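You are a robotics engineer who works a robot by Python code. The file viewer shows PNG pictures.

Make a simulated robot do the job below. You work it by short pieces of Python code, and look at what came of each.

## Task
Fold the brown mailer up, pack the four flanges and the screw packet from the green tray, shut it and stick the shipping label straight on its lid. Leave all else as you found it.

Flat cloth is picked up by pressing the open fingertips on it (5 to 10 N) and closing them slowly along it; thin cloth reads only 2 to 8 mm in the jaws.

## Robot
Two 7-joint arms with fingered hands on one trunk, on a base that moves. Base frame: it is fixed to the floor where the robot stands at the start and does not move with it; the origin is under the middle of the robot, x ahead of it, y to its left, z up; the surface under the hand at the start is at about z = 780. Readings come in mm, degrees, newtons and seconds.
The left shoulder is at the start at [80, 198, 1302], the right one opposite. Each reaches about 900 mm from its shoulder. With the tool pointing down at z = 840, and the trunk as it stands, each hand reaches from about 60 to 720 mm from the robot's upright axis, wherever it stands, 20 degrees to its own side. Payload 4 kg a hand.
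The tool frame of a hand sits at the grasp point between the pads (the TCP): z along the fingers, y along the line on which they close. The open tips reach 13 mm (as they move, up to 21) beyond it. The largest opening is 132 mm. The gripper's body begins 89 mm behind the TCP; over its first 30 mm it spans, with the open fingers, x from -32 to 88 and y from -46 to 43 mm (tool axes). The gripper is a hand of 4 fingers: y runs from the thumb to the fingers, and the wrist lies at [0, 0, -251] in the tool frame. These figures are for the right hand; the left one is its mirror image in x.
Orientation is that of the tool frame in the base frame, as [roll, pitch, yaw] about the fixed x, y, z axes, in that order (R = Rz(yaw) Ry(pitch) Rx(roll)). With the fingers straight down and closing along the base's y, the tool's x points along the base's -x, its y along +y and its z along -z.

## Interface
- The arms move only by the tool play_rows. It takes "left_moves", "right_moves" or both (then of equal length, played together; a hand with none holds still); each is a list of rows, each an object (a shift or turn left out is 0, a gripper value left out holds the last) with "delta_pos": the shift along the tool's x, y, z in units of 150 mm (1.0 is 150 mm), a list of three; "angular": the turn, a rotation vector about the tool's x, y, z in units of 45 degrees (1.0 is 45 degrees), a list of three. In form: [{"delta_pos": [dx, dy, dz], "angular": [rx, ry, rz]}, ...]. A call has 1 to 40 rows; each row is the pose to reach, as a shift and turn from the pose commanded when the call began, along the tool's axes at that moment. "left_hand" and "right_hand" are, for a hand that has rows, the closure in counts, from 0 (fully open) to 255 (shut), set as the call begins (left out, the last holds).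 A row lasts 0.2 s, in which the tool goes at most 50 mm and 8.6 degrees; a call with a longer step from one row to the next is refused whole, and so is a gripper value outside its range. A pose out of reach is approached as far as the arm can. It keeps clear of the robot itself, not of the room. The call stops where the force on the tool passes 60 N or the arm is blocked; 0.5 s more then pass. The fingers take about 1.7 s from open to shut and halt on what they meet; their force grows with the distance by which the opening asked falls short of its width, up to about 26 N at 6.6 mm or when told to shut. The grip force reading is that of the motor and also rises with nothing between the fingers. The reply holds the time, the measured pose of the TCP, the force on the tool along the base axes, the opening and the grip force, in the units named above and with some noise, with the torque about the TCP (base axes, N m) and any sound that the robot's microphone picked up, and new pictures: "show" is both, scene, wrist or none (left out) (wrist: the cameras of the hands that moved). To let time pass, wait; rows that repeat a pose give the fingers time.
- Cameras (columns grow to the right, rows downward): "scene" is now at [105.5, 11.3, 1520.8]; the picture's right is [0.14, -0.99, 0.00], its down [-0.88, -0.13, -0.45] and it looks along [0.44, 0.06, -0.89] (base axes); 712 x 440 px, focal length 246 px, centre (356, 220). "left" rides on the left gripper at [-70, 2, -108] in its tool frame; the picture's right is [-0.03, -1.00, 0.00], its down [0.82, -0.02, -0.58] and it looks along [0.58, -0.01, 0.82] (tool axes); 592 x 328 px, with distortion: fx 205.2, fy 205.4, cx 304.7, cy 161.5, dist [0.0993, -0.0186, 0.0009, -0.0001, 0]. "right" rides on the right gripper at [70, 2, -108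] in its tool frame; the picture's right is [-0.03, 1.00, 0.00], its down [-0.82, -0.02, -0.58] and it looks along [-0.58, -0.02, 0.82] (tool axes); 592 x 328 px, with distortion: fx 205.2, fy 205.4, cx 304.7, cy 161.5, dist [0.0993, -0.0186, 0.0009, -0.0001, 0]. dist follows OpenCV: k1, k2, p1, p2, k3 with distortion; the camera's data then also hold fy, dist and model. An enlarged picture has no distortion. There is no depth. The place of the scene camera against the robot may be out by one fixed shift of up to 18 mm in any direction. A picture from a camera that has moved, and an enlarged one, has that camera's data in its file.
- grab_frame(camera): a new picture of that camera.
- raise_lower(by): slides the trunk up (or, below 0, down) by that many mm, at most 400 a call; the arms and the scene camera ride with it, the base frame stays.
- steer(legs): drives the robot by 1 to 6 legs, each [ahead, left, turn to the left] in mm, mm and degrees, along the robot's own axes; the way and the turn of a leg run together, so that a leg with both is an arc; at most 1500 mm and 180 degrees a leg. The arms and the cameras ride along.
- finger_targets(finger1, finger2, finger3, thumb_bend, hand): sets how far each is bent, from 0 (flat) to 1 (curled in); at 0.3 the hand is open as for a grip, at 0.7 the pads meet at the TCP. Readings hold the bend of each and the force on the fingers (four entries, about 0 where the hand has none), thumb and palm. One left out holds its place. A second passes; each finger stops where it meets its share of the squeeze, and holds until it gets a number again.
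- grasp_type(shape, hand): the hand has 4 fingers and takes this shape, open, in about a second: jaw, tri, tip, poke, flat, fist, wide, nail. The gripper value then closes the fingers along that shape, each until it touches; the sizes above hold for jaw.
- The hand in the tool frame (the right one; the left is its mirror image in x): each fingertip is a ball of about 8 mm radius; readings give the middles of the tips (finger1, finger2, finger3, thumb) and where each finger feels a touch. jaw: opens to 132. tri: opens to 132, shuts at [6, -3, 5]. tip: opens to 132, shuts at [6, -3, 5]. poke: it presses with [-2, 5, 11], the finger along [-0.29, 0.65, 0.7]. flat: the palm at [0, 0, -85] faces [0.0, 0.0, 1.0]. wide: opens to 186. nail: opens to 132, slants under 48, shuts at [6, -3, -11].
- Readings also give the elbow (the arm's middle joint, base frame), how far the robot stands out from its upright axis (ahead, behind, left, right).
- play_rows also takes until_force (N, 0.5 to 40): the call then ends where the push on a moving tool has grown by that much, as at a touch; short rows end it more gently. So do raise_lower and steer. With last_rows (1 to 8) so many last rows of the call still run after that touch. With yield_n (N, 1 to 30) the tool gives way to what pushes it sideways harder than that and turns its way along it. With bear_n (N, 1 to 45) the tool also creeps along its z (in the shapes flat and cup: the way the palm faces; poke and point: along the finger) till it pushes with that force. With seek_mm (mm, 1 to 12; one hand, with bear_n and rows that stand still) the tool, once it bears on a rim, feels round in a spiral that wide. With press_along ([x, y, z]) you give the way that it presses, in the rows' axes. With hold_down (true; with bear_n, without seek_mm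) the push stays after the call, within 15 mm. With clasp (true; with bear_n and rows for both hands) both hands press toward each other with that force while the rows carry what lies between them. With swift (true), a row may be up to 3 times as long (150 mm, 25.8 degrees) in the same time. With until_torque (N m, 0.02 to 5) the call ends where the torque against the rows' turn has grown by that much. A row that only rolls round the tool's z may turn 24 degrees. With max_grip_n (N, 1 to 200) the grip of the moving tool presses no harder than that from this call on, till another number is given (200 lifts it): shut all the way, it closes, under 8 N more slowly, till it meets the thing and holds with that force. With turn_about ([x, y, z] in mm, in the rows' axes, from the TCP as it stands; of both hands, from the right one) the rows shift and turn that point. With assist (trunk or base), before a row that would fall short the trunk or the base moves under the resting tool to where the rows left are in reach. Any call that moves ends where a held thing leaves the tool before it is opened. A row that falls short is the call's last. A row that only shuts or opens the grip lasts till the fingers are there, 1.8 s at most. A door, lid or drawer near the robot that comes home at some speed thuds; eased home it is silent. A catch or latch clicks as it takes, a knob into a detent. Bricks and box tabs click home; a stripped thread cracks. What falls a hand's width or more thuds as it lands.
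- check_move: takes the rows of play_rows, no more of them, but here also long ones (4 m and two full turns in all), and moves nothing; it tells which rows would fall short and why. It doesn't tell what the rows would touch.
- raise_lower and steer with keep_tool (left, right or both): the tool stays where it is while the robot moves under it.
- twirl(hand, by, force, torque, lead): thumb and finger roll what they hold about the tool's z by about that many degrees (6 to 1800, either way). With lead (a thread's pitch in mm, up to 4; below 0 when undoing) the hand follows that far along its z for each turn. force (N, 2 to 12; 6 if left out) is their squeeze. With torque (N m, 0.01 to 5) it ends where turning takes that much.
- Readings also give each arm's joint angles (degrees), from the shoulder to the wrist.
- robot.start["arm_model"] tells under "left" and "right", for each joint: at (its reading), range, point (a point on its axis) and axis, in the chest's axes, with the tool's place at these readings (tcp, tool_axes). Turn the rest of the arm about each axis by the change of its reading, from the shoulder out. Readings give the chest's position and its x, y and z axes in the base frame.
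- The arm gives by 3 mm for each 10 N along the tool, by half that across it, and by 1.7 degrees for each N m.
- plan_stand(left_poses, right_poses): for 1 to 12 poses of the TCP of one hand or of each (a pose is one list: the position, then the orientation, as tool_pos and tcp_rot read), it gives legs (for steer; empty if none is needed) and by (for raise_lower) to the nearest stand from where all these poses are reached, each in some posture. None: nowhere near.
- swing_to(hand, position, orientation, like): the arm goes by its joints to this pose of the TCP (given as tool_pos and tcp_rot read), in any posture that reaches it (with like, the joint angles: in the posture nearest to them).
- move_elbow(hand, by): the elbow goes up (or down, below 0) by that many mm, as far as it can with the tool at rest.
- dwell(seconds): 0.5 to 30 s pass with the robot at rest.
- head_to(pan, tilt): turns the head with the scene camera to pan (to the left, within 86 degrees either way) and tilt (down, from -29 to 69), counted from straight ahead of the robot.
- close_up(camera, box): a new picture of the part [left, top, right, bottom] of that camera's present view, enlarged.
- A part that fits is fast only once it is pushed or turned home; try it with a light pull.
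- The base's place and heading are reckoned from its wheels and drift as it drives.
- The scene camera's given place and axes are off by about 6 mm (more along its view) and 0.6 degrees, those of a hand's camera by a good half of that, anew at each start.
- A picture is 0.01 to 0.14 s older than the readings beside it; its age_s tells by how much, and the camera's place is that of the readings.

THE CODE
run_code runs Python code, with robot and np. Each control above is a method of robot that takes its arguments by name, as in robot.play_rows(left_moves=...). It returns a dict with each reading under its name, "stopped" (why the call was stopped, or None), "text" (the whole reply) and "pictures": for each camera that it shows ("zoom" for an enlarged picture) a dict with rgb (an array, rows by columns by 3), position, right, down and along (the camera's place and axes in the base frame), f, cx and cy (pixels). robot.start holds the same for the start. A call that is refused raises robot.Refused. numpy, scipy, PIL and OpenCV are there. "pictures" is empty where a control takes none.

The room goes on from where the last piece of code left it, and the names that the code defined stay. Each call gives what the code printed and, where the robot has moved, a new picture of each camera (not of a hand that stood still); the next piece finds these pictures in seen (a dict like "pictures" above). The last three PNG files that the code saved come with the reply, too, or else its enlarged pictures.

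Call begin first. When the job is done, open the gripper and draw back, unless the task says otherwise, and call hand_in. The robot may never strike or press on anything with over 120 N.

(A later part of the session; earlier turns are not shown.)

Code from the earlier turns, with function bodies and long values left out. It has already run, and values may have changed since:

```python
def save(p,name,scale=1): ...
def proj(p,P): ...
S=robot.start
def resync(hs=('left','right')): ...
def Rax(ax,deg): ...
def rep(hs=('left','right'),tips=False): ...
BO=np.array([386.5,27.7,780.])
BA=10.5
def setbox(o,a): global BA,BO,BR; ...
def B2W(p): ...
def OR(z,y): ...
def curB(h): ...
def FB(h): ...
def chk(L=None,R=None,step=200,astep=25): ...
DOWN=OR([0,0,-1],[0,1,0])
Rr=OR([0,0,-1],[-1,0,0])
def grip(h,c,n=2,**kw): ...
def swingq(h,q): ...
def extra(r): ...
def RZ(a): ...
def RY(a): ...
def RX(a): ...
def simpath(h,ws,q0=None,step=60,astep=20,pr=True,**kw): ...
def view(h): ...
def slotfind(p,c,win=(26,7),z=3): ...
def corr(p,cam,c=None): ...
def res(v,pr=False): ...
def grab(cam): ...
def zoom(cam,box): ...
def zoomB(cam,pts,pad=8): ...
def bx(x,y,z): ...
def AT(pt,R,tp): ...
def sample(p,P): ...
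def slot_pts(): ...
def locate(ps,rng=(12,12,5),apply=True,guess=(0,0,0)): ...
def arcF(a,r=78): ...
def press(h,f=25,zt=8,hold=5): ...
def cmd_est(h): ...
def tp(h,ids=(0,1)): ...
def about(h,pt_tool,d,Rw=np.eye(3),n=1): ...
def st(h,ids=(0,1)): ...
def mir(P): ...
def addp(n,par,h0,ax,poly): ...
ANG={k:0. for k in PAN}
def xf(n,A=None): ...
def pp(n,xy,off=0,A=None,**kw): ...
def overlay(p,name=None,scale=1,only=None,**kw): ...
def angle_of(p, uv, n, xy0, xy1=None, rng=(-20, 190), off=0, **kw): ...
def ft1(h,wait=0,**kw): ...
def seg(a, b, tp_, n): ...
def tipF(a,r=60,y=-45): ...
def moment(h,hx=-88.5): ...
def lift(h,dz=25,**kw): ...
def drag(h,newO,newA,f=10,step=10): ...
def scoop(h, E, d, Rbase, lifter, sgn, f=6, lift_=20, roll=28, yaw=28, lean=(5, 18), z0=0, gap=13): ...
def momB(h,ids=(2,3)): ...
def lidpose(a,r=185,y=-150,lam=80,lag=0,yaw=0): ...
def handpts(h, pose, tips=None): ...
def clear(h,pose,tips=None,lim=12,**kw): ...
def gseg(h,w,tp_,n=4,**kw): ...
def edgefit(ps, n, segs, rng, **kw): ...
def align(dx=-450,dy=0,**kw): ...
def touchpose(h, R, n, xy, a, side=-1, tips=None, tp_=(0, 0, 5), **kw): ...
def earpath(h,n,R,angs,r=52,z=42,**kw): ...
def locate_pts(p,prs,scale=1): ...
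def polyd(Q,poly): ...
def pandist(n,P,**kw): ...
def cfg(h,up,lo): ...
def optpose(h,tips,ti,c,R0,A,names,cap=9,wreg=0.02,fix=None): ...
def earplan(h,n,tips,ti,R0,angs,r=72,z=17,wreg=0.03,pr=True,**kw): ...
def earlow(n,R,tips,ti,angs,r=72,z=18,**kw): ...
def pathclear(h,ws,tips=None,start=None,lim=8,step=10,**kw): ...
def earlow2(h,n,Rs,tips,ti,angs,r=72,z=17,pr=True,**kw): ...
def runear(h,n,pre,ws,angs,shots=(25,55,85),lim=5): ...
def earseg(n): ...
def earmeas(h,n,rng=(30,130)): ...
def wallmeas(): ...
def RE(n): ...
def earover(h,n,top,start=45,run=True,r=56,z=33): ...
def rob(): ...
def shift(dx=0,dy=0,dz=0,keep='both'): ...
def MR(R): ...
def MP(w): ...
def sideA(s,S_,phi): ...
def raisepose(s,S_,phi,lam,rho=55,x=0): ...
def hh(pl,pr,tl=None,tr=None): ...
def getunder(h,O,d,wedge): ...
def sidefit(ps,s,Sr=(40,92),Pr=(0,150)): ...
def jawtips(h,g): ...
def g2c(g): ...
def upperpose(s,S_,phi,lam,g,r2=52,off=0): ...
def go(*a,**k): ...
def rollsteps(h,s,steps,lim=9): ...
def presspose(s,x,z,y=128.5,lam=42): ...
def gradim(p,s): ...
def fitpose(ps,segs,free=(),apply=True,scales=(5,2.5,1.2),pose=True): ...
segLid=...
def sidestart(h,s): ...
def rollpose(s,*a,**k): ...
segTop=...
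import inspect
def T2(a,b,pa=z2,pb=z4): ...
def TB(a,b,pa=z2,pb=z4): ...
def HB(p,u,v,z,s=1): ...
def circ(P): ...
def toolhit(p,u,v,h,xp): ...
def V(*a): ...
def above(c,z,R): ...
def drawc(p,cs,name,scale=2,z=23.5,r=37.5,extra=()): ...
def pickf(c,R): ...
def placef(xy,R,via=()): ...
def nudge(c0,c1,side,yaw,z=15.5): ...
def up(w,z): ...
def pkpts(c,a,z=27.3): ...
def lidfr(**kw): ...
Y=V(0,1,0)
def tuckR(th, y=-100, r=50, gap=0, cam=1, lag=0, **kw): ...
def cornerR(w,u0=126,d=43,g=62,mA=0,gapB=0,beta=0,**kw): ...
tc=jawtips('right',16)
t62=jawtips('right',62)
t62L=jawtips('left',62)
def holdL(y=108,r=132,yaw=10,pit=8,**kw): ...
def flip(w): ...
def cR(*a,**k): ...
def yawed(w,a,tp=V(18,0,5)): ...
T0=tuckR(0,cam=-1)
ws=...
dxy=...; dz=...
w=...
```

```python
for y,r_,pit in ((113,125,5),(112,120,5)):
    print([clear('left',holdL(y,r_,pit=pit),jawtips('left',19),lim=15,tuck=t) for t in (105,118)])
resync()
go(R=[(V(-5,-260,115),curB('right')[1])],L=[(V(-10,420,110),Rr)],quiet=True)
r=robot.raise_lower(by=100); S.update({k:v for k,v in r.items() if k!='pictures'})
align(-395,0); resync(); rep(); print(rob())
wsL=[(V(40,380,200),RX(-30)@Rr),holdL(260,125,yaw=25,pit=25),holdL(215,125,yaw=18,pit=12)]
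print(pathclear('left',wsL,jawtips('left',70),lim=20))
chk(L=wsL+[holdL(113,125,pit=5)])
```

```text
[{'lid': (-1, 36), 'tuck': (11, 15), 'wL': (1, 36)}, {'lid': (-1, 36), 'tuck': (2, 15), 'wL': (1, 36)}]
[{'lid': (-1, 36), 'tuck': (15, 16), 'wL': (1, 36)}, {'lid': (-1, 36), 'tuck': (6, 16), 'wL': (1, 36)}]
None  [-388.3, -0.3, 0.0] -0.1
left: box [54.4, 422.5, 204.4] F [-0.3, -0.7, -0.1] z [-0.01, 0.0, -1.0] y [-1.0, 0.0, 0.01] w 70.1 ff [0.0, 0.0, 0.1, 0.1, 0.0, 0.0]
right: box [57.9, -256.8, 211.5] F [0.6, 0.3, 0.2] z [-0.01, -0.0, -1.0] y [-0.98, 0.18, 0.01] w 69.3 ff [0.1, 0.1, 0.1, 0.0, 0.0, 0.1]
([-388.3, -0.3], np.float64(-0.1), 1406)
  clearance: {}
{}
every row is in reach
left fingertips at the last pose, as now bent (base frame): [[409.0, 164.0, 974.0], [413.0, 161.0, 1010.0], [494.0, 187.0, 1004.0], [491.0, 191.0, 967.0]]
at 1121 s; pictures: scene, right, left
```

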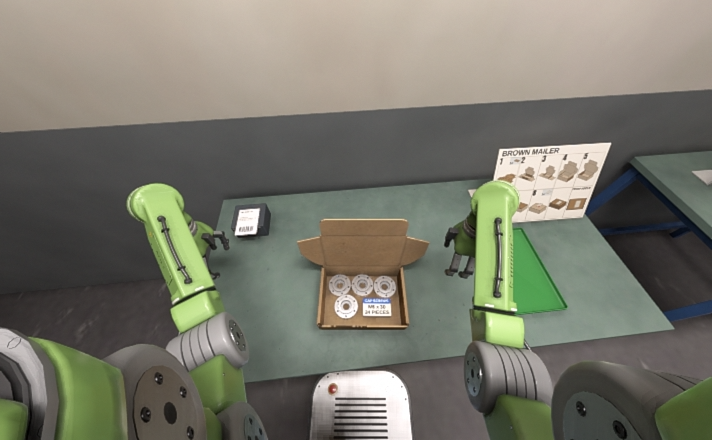

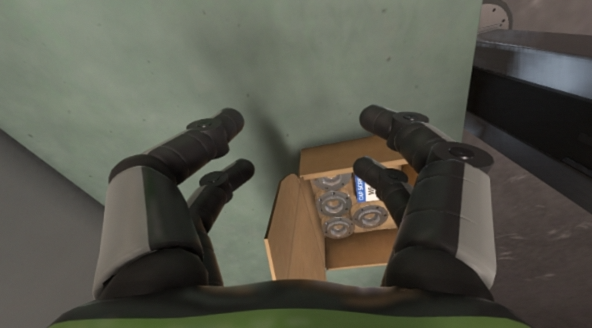

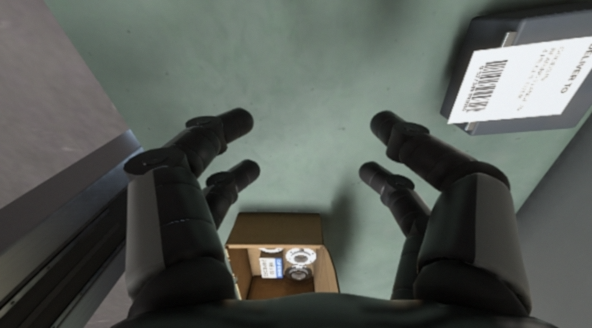

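```python
pl=grab('left'); pr=grab('right'); ps=grab('scene')
zl1=zoom('left',[420,0,592,145]); save(zl1,'zl1.png',2); zl1s=zoom('scene',[215,190,295,250]); save(zl1s,'zl1s.png',1)
fitpose([pl,pr,ps],segTop,apply=True); fitpose([pl,pr,ps],segLid,free=('B',),pose=False,apply=True); resync(); print(ANG['B'])
wsL=[(V(40,380,200),RX(-30)@Rr),holdL(260,125,yaw=25,pit=25),holdL(215,122,yaw=18,pit=12)]
go(L=wsL,lh=g2c(70))
pl=grab('left'); overlay(pl,'ov1.png',2)
```

```text
fit [ 3.5 -0.2 -0.6] {} 32.51
fit [0. 0. 0.] {'B': np.float64(86.8)} 14.82
86.75421606631637
  (resync left 10.5 0.6 )
left: box [89.3, 218.5, 207.9] F [0.2, -0.4, 0.1] z [0.29, -0.93, -0.22] y [-0.95, -0.31, 0.04] w 52.1 ff [0.0, 0.0, 0.1, 0.1, 0.0, 0.1]
at 1125 s; pictures: scene, right, left, zl1.png, zl1s.png, ov1.png
```

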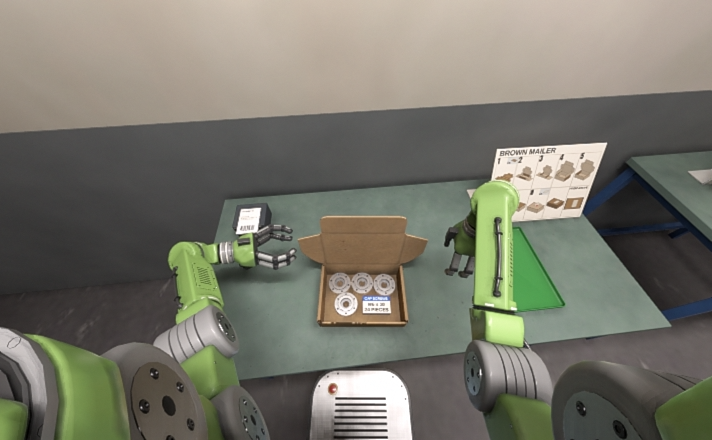

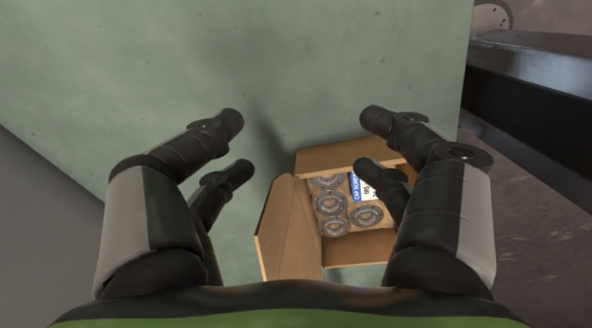

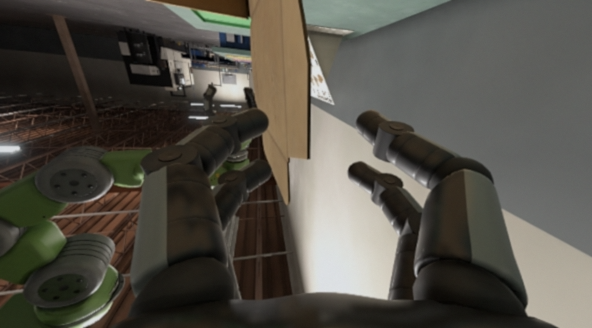

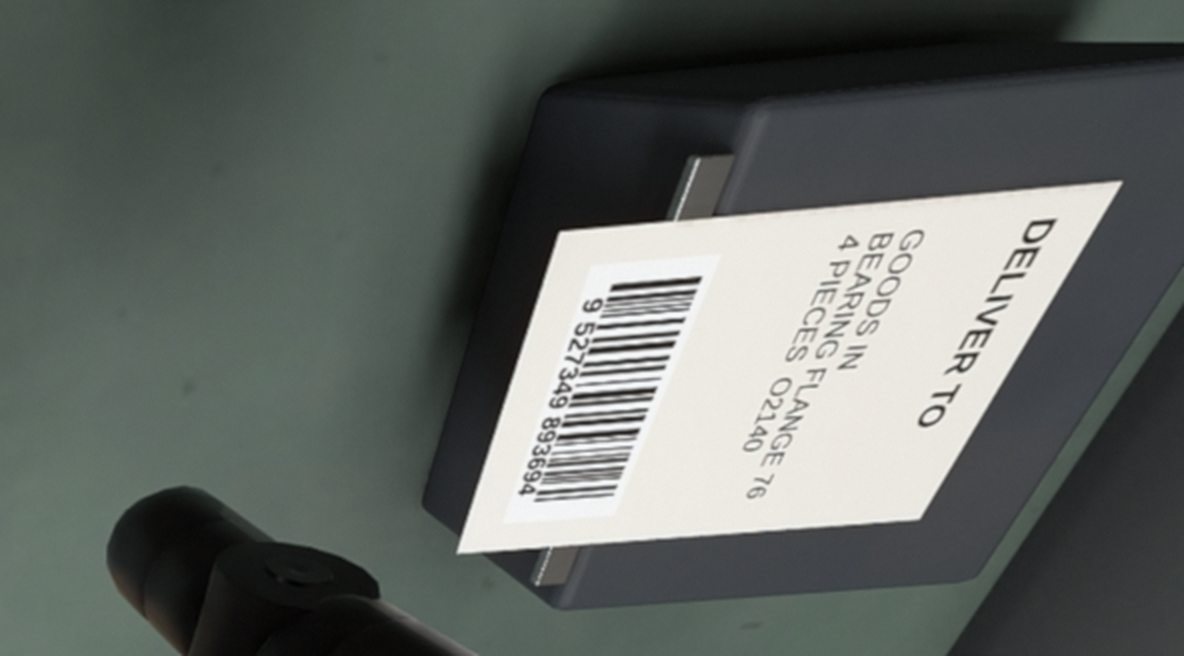

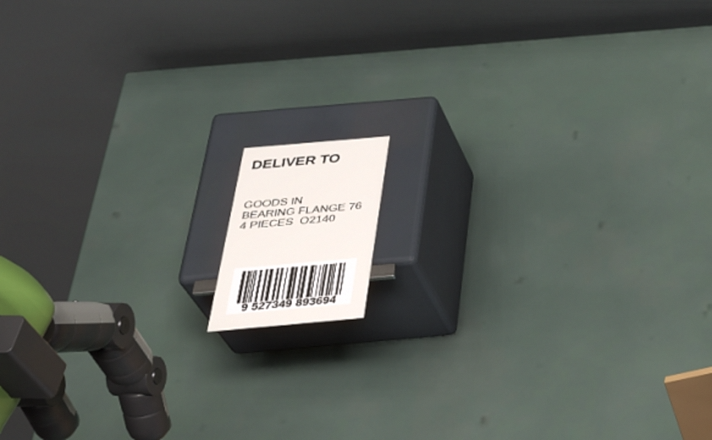

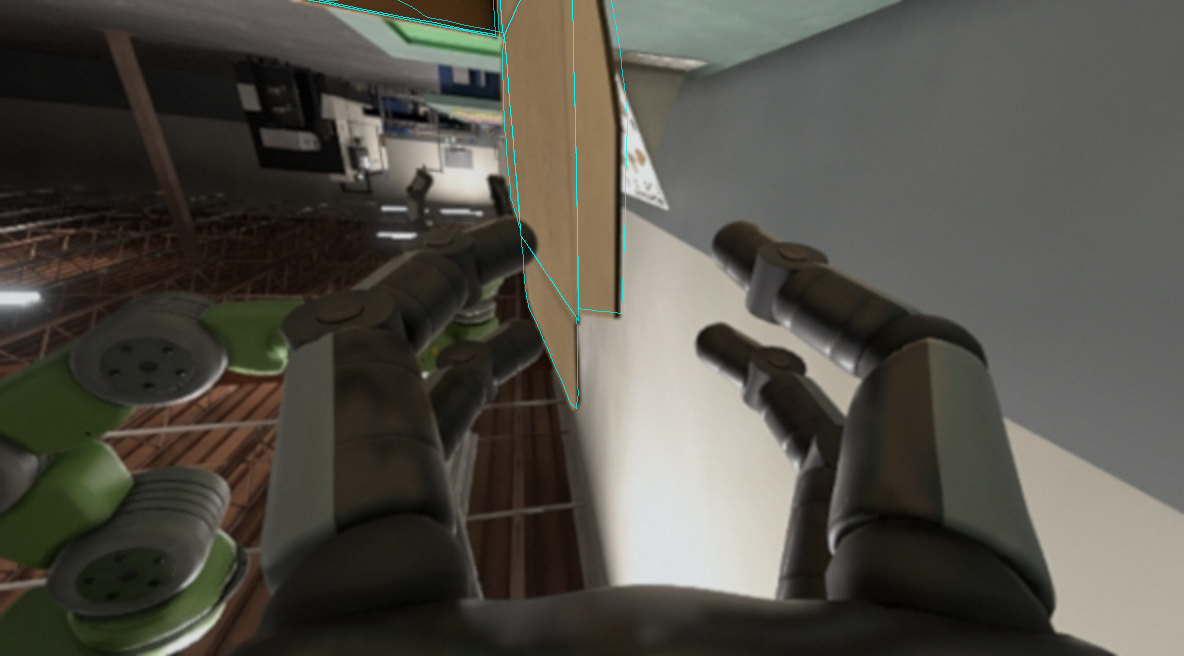

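```python
resync()
go(L=[holdL(205,122,yaw=12,pit=6)],step=10); resync()
go(L=[holdL(150,122,yaw=9,pit=5)],step=12); resync()
r=go(L=[holdL(112,122,yaw=8,pit=5)],step=8,until_force=3); 
print(holdL(112,122,yaw=8,pit=5)[0], S['left_joint angles'])
resync(); go(L=[holdL(112,122,yaw=8,pit=5)],quiet=True)
grip('left',248,n=5); rep(('left',),tips=True)
pl=grab('left'); overlay(pl,'ov1.png',2)
```

```text
left: box [99.7, 211.1, 202.4] F [0.5, -0.1, -0.3] z [0.2, -0.97, -0.12] y [-0.98, -0.2, 0.06] w 52.1 ff [0.0, 0.0, 0.1, 0.1, 0.1, 0.0]
left: box [97.9, 153.4, 201.7] F [0.5, 0.0, 0.7] z [0.16, -0.98, -0.1] y [-0.99, -0.16, 0.05] w 52.1 ff [0.0, 0.0, 0.1, 0.0, 0.0, 0.1]
left: box [98.5, 116.5, 203.1] F [0.8, 1.4, 0.8] z [0.14, -0.99, -0.09] y [-0.99, -0.15, 0.06] w 52.1 ff [0.1, 0.0, 0.0, 0.0, 0.0, 0.0]
[ 99.2 116.9 202.2] [23.6, -3.7, 53.4, 20.4, 126.1, -129.8, -151.8]
left: box [99.8, 117.4, 202.0] F [-0.8, -0.4, 0.1] z [0.13, -0.99, -0.09] y [-0.99, -0.14, 0.05] w 3.0 ff [0.5, 0.0, 0.0, 0.0, 0.0, 0.0]
   tips [[89.6, 112.5, 183.3], [91.5, 109.0, 219.8], [110.9, 111.8, 219.4], [109.5, 113.8, 182.4]] J [23.6, -2.5, 52.3, 19.8, 126.4, -130.4, -152.2] elb [-185.4, 253.5, 364.9]
at 1132 s; pictures: scene, left, ov1.png
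```

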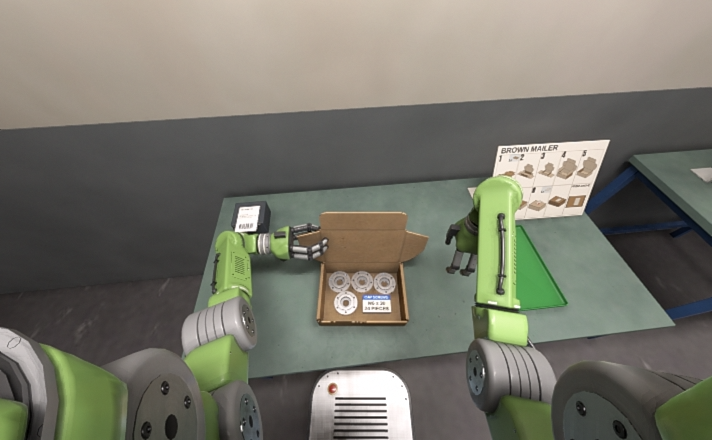

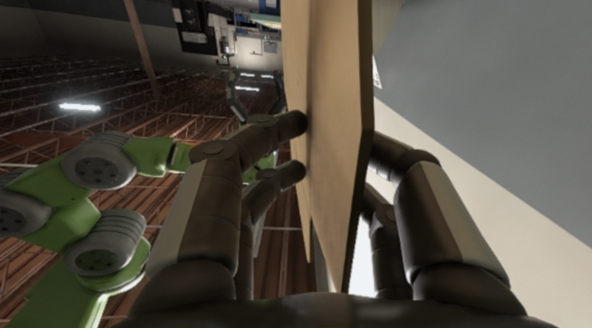

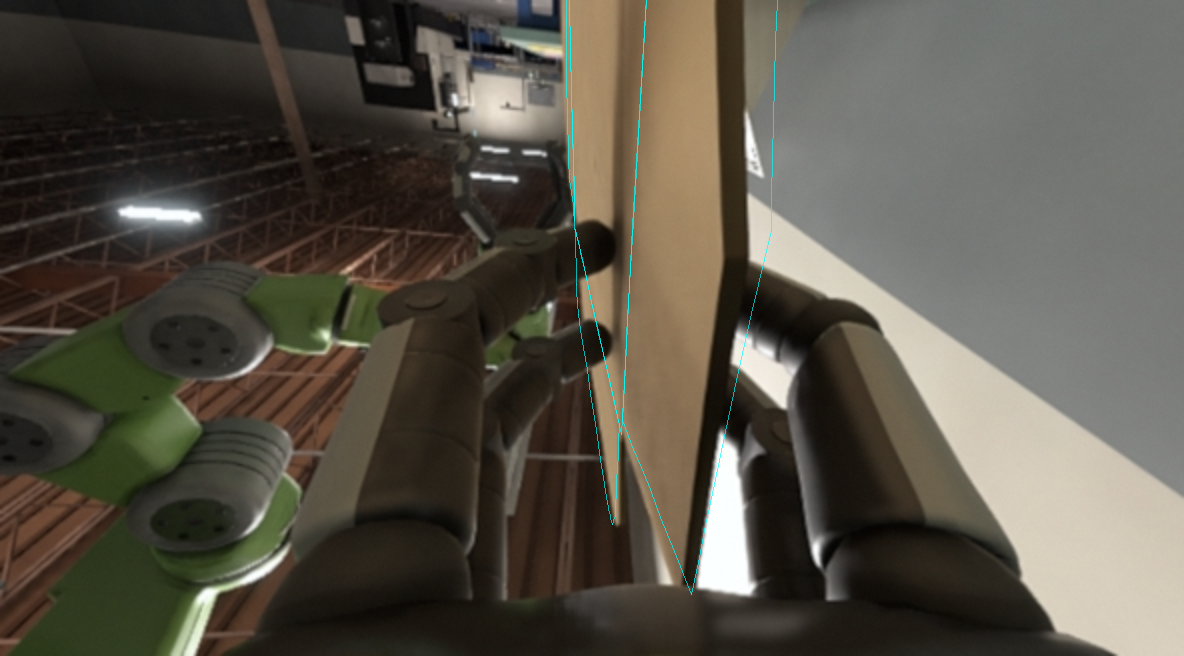

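```python
resync()
T0=tuckR(0,cam=-1)
ws=[(V(50,-270,250),RX(30)@RZ(45)@DOWN),(V(120,-235,298),RZ(-25)@RX(-15)@T0[1]),yawed(tuckR(0,-170,gap=22,cam=-1),-15),yawed(tuckR(0,-100,gap=14,cam=-1),-4)]
pathclear('right',ws,tc,lim=20)
chk(R=ws+[tuckR(t,cam=-1) for t in (0,30,60,90,115)],step=60)
go(R=ws[:2],rh=255); resync()
go(R=ws[2:3],step=20); resync(); print(ws[2][0],S['right_joint angles'])
```

```text
clearance: {'tuck': (12, 3, 40), 'lid': (18, 3, 41)}
every row is in reach
right fingertips at the last pose, as now bent (base frame): [[404.0, -46.0, 1008.0], [391.0, -47.0, 1041.0], [470.0, -37.0, 1072.0], [483.0, -35.0, 1039.0]]
right: box [120.1, -236.1, 298.3] F [0.0, 0.1, -0.1] z [0.4, 0.88, -0.26] y [0.16, 0.21, 0.96] w 0.0 ff [0.0, 0.1, 0.0, 0.0, 0.0, 0.1]
right: box [154.9, -179.3, 297.6] F [-0.4, -0.0, -0.1] z [0.26, 0.96, 0.0] y [0.05, -0.02, 1.0] w 0.0 ff [0.0, 0.0, 0.0, 0.1, 0.0, 0.0]
[ 153.3 -179.5  299.7] [29.6, 0.6, 71.6, 1.1, 133.1, -129.8, -57.2]
at 1139 s; pictures: scene, right
```

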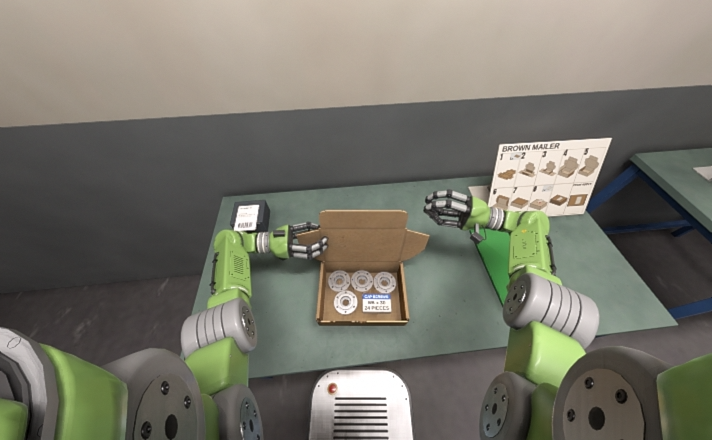

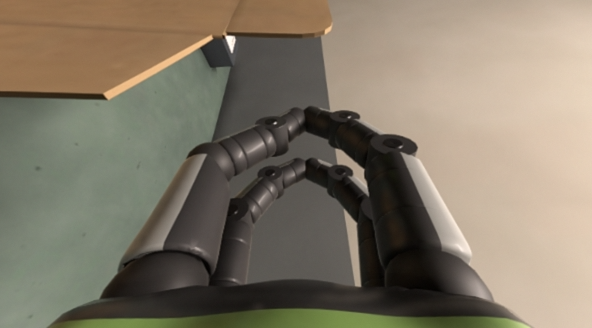

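```python
go(R=ws[3:],step=15); resync()
for t0,t1 in ((0,15),(15,30),(30,50)):
    go(R=[tuckR(t,cam=-1) for t in np.linspace(t0,t1,4)],step=8,hold=1); rep(('left',))
ps=grab('scene'); overlay(ps,'ov2.png',2,tuck=50)
```

```text
right: box [144.9, -105.6, 299.9] F [0.3, -0.0, 0.1] z [0.07, 1.0, 0.0] y [0.06, -0.0, 1.0] w 0.0 ff [0.1, 0.1, 0.0, 0.1, 0.0, 0.0]
right: box [119.9, -106.1, 309.6] F [1.5, 0.2, 0.5] z [0.0, 1.0, -0.0] y [-0.2, 0.0, 0.98] w 0.0 ff [0.0, 0.1, 0.0, 0.0, 0.0, 0.0]
left: box [99.5, 117.2, 201.5] F [-3.6, -0.6, 1.0] z [0.13, -0.99, -0.09] y [-0.99, -0.14, 0.05] w 1.8 ff [1.3, 1.9, 0.0, 0.1, 0.0, 0.0]
right: box [107.3, -106.0, 311.1] F [1.7, 0.4, 2.6] z [0.0, 1.0, 0.0] y [-0.45, 0.0, 0.89] w 0.0 ff [0.1, 0.1, 0.1, 0.1, 0.0, 0.0]
left: box [99.5, 116.8, 201.4] F [-3.5, -1.3, 0.4] z [0.13, -0.99, -0.09] y [-0.99, -0.13, 0.05] w 2.5 ff [0.0, 3.3, 0.0, 0.0, 0.0, 0.0]
right: box [86.6, -104.7, 311.2] F [2.3, -1.4, 3.4] z [-0.0, 1.0, 0.0] y [-0.72, -0.0, 0.69] w 0.0 ff [3.8, 0.0, 0.1, 0.0, 0.0, 0.0]
left: box [99.6, 117.0, 201.3] F [-2.4, 0.6, -2.1] z [0.13, -0.99, -0.09] y [-0.99, -0.13, 0.05] w 5.1 ff [0.1, 6.4, 0.1, 0.0, 3.9, 0.0]
at 1145 s; pictures: scene, right, ov2.png
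```

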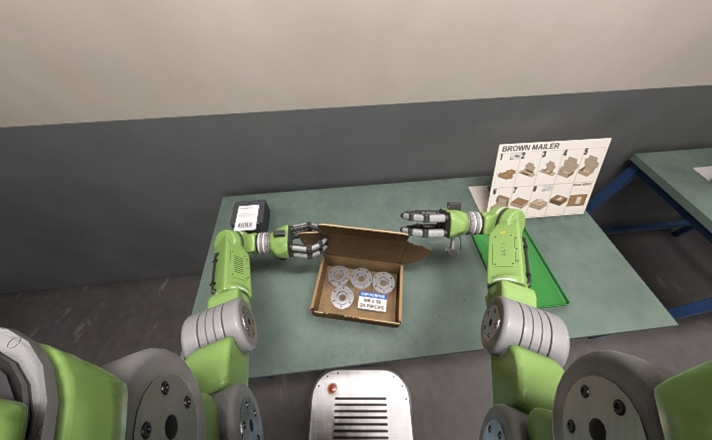

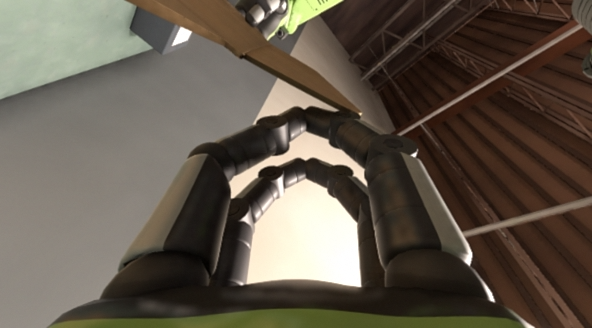

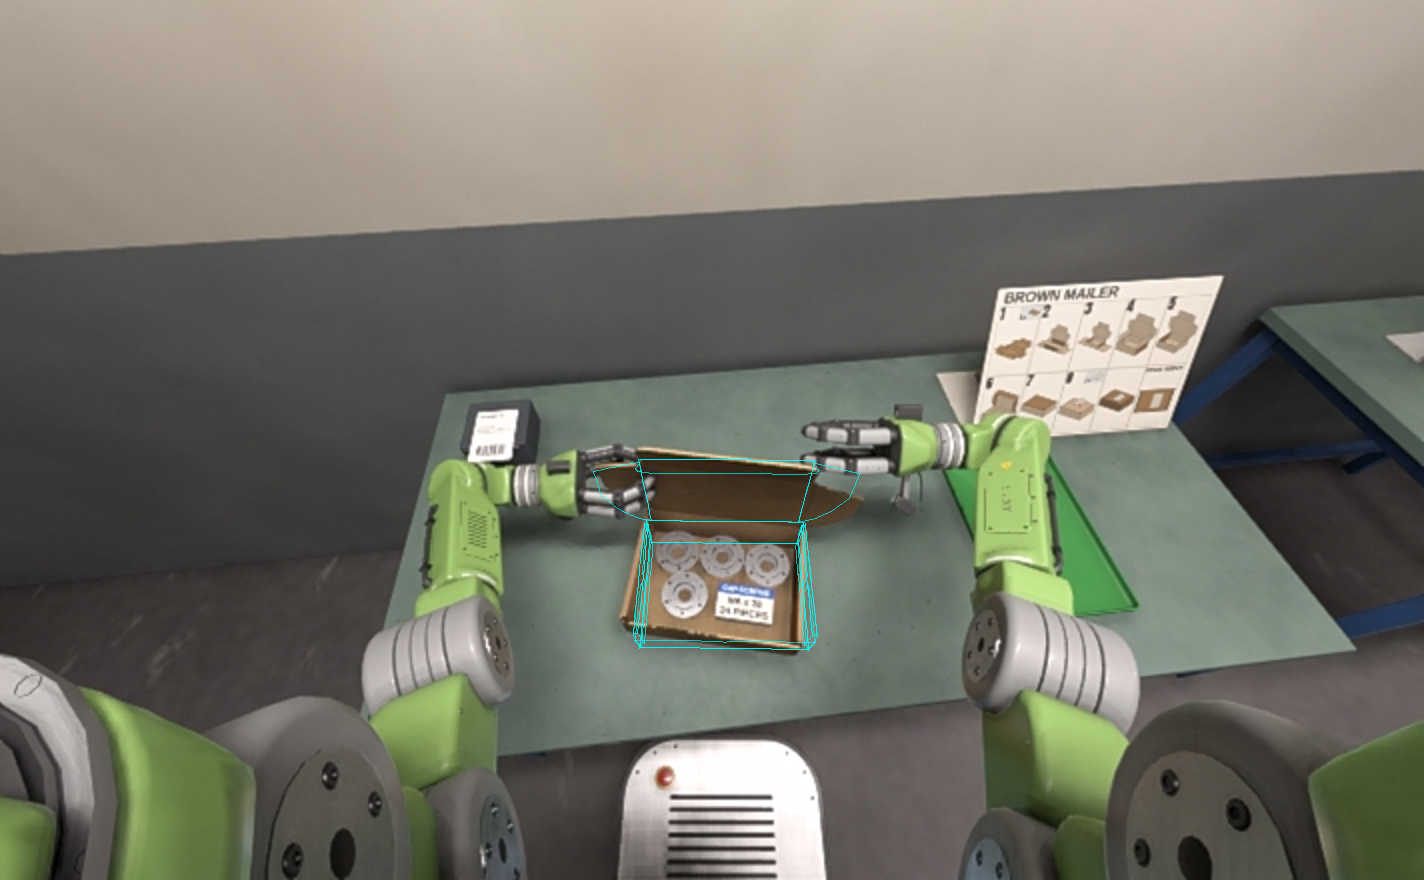

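```python
ps=grab('scene'); zs=zoom('scene',[285,205,445,340]); pr=grab('right'); pl=grab('left')
save(zs,'zs.png',2)
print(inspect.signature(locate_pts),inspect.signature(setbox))
```

```text
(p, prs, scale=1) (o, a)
at 1145 s; pictures: zs.png
```

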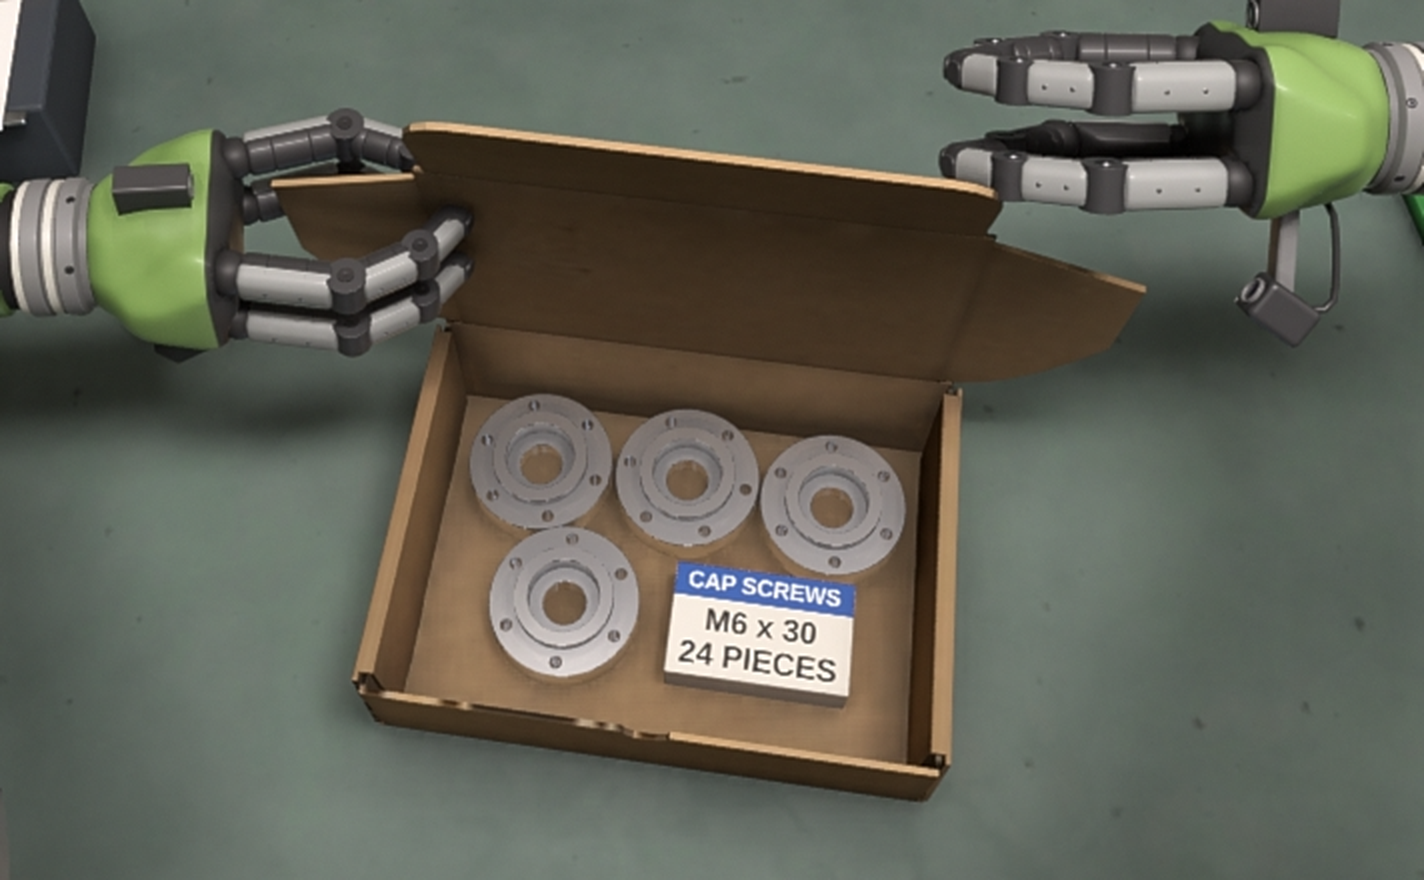

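```python
from scipy.optimize import least_squares
def ptfit(obs,free,pose=True,apply=True):
    # obs: list of (pic,scale,(u,v),panel,xy,off)
    global BO,BA
    O0=BO.copy(); A0=BA
    def f(x):
        kw={k:x[3+i] for i,k in enumerate(free)}; out=[]
        for p,s,uv,n,xy,off in obs:
            q=pp(n,xy,off,**kw); 
            if pose: q=RZ(x[2])@q+V(x[0],x[1],0)
            w=B2W(q); e=(np.array(proj(p,w))[:2]+0.5)*s-0.5-np.array(uv)
            out+=list(e/s/p['f']*np.linalg.norm(w-np.array(p['position'])))
        return np.r_[out,1e-3*x[:3]]
    r=least_squares(f,np.r_[0,0,0,[float(ANG[k]) for k in free]]); x=r.x
    print('ptfit',x[:3].round(1),{k:round(x[3+i],1) for i,k in enumerate(free)},'res',r.fun[:-3].round(1))
    if apply:
        for i,k in enumerate(free): ANG[k]=x[3+i]
        if pose: setbox(B2W(V(x[0],x[1],0)),A0+x[2])
    return x
ANG['tuck']=35
obs=[(zs,2,(468,396),'floor',(87,125),1.5),(zs,2,(921,452),'floor',(87,-125),1.5),(zs,2,(378,722),'floor',(-90,131),-1.5),(zs,2,(929,801),'floor',(-90,-131),-1.5),
     (zs,2,(355,677),'floor',(-87,134.5),80),(zs,2,(950,756),'floor',(-87,-134.5),80),(zs,2,(962,392),'floor',(87,-134.5),80),
     (zs,2,(1145,289),'wR',(309.5,-190.5),0),(zs,2,(273,184),'wL',(309.5,190.5),0),(zs,2,(990,236),'lid',(340,-119),0),(zs,2,(450,123),'tuck',(412,97),0),(zs,2,(965,185),'tuck',(412,-97),0)]
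ptfit(obs,['B','lid','tuck','wL']); resync()
overlay(zs,'ov2.png',2); overlay(pr,'ov1.png',2); rep(tips=True)
```

```text
Traceback (most recent call last):
  File "code150", line 24, in <module>
    ptfit(obs,['B','lid','tuck','wL']); resync()
    ~~~~~^^^^^^^^^^^^^^^^^^^^^^^^^^^^^
  File "code150", line 14, in ptfit
    r=least_squares(f,np.r_[0,0,0,[float(ANG[k]) for k in free]]); x=r.x
  File "code150", line 13, in f
    return np.r_[out,1e-3*x[:3]]
           ~~~~~^^^^^^^^^^^^^^^^
ValueError: all the input arrays must have same number of dimensions, but the array at index 0 has 2 dimension(s) and the array at index 1 has 1 dimension(s)
at 1145 s; pictures: none, as the robot has not moved
```

```python
def PJ(p,w): return np.array(proj(p,w)).reshape(-1)[:2]
def ptfit(obs,free,pose=True,apply=True):
    O0=BO.copy(); A0=BA
    def f(x):
        kw={k:x[3+i] for i,k in enumerate(free)}; out=[]
        for p,s,uv,n,xy,off in obs:
            q=np.array(pp(n,xy,off,**kw)).reshape(-1)
            if pose: q=RZ(x[2])@q+V(x[0],x[1],0)
            w=B2W(q); e=(PJ(p,w)+0.5)*s-0.5-np.array(uv)
            out+=list(e/s/p['f']*np.linalg.norm(w-np.array(p['position'])))
        return np.r_[out,1e-3*x[:3]]
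    r=least_squares(f,np.r_[0,0,0,[float(ANG[k]) for k in free]]); x=r.x
    print('ptfit',x[:3].round(1),{k:round(float(x[3+i]),1) for i,k in enumerate(free)},'res',r.fun[:-3].round(1))
    if apply:
        for i,k in enumerate(free): ANG[k]=x[3+i]
        if pose: setbox(B2W(V(x[0],x[1],0)),A0+x[2])
    return x
print(BO,BA)
ptfit(obs,['B','lid','tuck','wL']); resync(); print(BO,BA)
overlay(zs,'ov2.png',2); overlay(pr,'ov1.png',2); rep(tips=True)
```

```text
[377.7  52.2 780. ] 7.517625392575647
ptfit [ 5.7  8.5 -7. ] {'B': 94.5, 'lid': -2.4, 'tuck': 14.3, 'wL': -1.9} res [ 1.3  0.   1.4  0.4  4.9  2.2 -4.4  0.6  0.3 -2.4  1.5 -0.1  0.6  0.6  0.7  0.1 -0.1 -0.  -0.9 -0.2 -2.7  0.6 -2.8 -1.3]
[382.2  61.4 780. ] 0.4739311404775064
left: box [80.0, 119.2, 201.3] F [-2.5, 0.3, -2.1] z [0.25, -0.96, -0.09] y [-0.97, -0.25, 0.05] w 5.1 ff [0.1, 6.4, 0.1, 0.0, 3.9, 0.0]
   tips [[70.7, 112.7, 183.7], [72.6, 110.2, 219.2], [91.5, 114.9, 218.8], [92.0, 117.6, 180.7]] J [23.6, -3.8, 54.2, 20.4, 127.0, -131.0, -151.0] elb [-222.1, 219.3, 357.6]
right: box [94.2, -102.4, 311.2] F [2.5, -1.1, 3.4] z [-0.13, 0.99, 0.0] y [-0.72, -0.09, 0.69] w 0.0 ff [3.8, 0.0, 0.1, 0.0, 0.0, 0.0]
   tips [[77.0, -100.0, 302.0], [102.3, -96.8, 328.5], [108.3, -97.2, 322.9], [83.0, -99.7, 295.7]] J [22.0, -11.3, 72.9, 19.5, 144.5, -145.3, -88.0] elb [-163.0, -276.5, 393.4]
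at 1145 s; pictures: ov2.png, ov1.png
```

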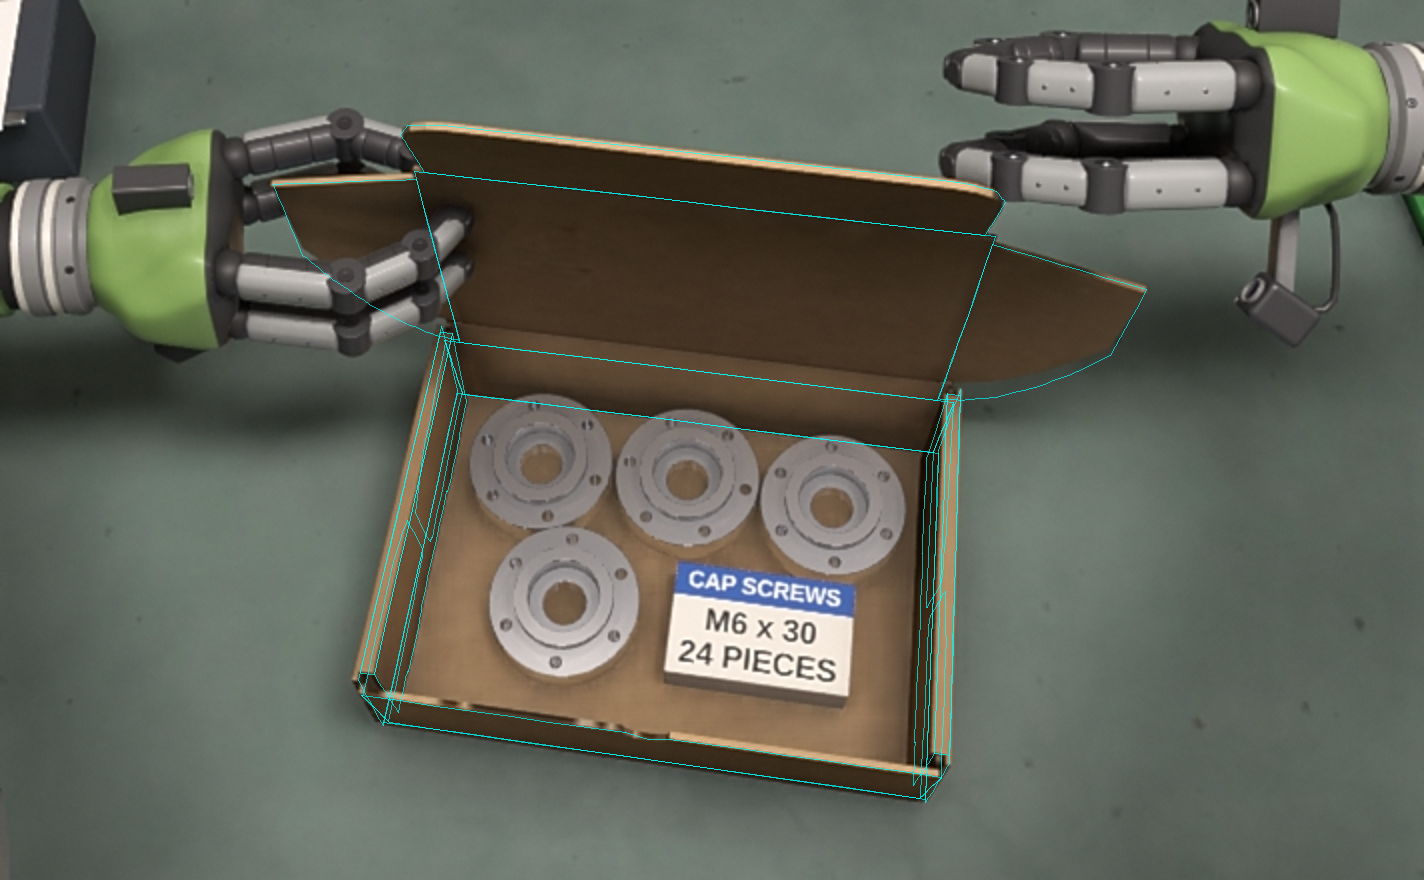

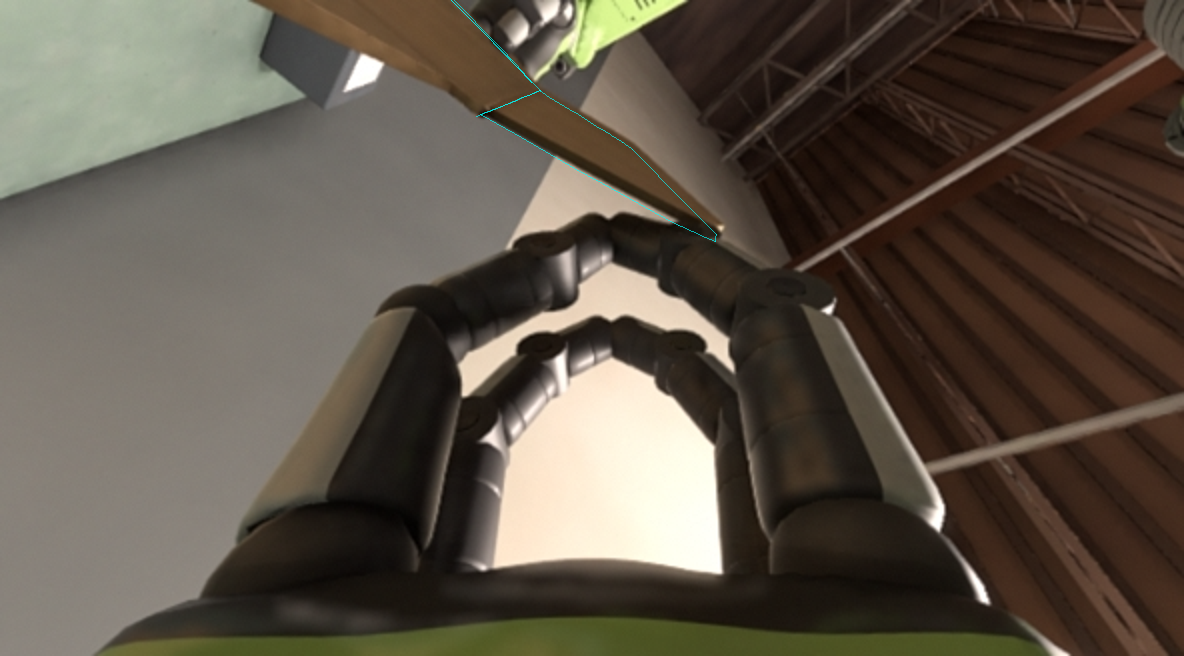

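```python
obs2=obs+[(zs,2,(452,321),'lid',(167,122),1.5),(zs,2,(946,381),'lid',(167,-122),1.5),(pr,2,(481,113),'tuck',(340,-117.5),0),(pr,2,(540,91),'tuck',(340,117.5),0),(pr,2,(632,148),'tuck',(410,105),0)]
ptfit(obs2,['B','lid','tuck','wL']); resync()
grip('left',255,n=3); rep()
def about(w,O,axis,a):
    Q=Rax(axis,a); return (O+Q@(w[0]-O),Q@w[1])
Oc=pp('tuck',(340,0),0); print(Oc)
w0=curB('right'); w1=(w0[0]+V(0,10,0),w0[1])
go(R=[w1]+[about(w1,Oc,-Y,a) for a in (5,10,15,20)],step=6,hold=1); rep(('left',))
zs=zoom('scene',[285,205,445,340]); overlay(zs,'ov2.png',2,tuck=ANG['tuck']+20)
```

```text
ptfit [ 0.1  0.1 -0. ] {'B': 86.5, 'lid': 9.4, 'tuck': 10.1, 'wL': -0.7} res [ 1.2 -0.1  1.4  0.3  4.8  2.1 -4.4  0.5  0.3 -2.5  1.5 -0.2  0.6  0.5  0.4 -1.3  0.   0.  -1.1  0.4 -2.6  0.6 -2.9 -1.2  5.8  2.2 -4.2  0.9 -0.7 -0.7 -1.
 -1.5 -3.7 -1.9]
left: box [79.7, 118.2, 200.9] F [-1.5, -1.1, 0.9] z [0.24, -0.97, -0.09] y [-0.97, -0.24, 0.05] w 2.7 ff [19.8, 25.9, 19.7, 0.0, 24.5, 0.0]
right: box [94.2, -102.6, 310.8] F [2.2, -0.8, 1.9] z [-0.13, 0.99, 0.0] y [-0.72, -0.09, 0.69] w 0.0 ff [3.1, 0.0, 0.0, 0.0, 0.0, 0.0]
[ 75.8   0.  252. ]
right: box [72.8, -93.6, 311.7] F [2.1, -0.6, 5.5] z [-0.12, 0.99, -0.05] y [-0.91, -0.09, 0.4] w 0.0 ff [5.6, 0.0, 0.1, 0.0, 0.0, 0.0]
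left: box [77.2, 119.2, 202.1] F [-4.2, -1.6, 0.5] z [0.23, -0.97, -0.09] y [-0.97, -0.24, 0.04] w 2.8 ff [19.3, 28.7, 19.6, 0.0, 24.7, 0.0]
at 1148 s; pictures: scene, right, ov2.png
```

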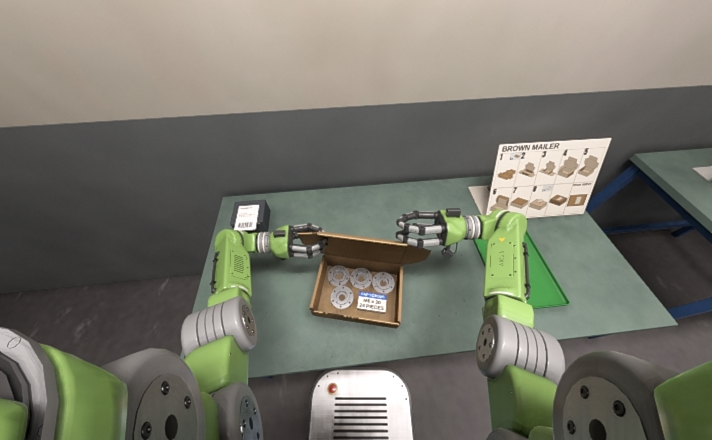

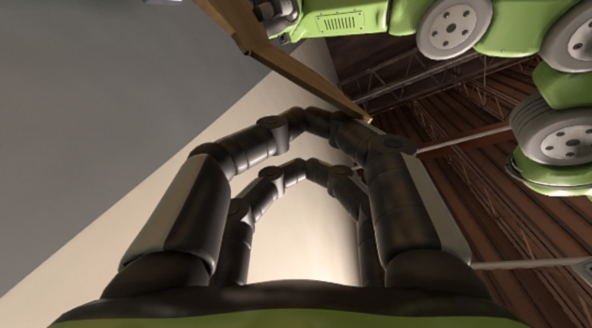

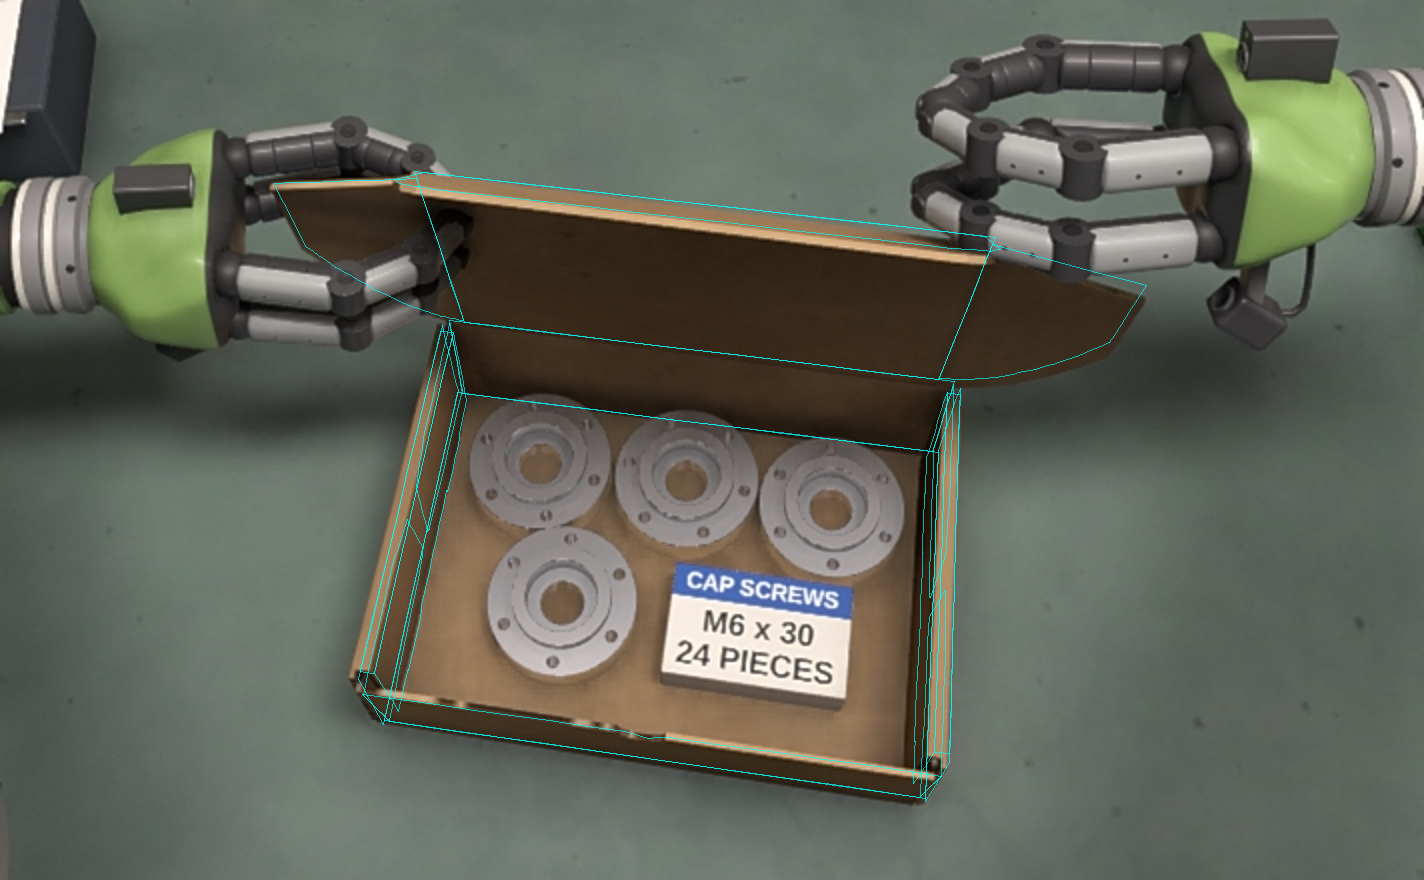

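```python
from scipy.spatial.transform import Rotation as Rot, Slerp
def blend(a,b,s):
    return (a[0]*(1-s)+b[0]*s, Slerp([0,1],Rot.from_matrix([a[1],b[1]]))([s]).as_matrix()[0])
resync(); w0=curB('right'); th0=31
ws=[]
for th in np.arange(36,87,5):
    a_=about(w0,Oc,-Y,th-th0); s=np.clip((th-50)/35,0,1)
    ws.append(blend(a_,tuckR(th,y=-94,r=50,cam=-1),s))
print([clear('right',w,tc,lim=8,tuck=th) for w,th in zip(ws,np.arange(36,87,5))][::2])
go(R=ws[:5],step=8,hold=1); rep(('left',))
go(R=ws[5:],step=8,hold=1); rep(('left',))
zs=zoom('scene',[285,205,445,340]); overlay(zs,'ov2.png',2,tuck=86); pr=grab('right'); overlay(pr,'ov1.png',2,tuck=86)
```

```text
[{'tuck': (-5, 4)}, {'tuck': (-5, 4)}, {'tuck': (-4, 3)}, {'tuck': (-3, 3)}, {'tuck': (-1, 2)}, {'tuck': (0, 40)}]
right: box [46.5, -95.6, 303.8] F [4.3, -0.6, 3.2] z [-0.07, 0.99, -0.08] y [-1.0, -0.07, 0.07] w 0.0 ff [4.6, 0.0, 0.1, 0.0, 0.1, 0.0]
left: box [77.6, 119.2, 202.2] F [-3.6, -2.2, -0.9] z [0.24, -0.97, -0.09] y [-0.97, -0.24, 0.04] w 3.2 ff [20.2, 29.0, 19.5, 0.0, 25.6, 0.0]
right: box [24.4, -97.7, 277.1] F [2.1, 0.1, 4.9] z [0.0, 1.0, -0.0] y [-1.0, 0.0, -0.03] w 0.0 ff [1.1, 0.0, 0.0, 0.0, 2.5, 0.0]
left: box [79.6, 118.9, 201.4] F [-1.4, -2.2, -1.0] z [0.24, -0.97, -0.09] y [-0.97, -0.24, 0.04] w 3.0 ff [20.6, 26.8, 19.9, 0.0, 25.9, 0.1]
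at 1151 s; pictures: scene, right, ov2.png, ov1.png
```

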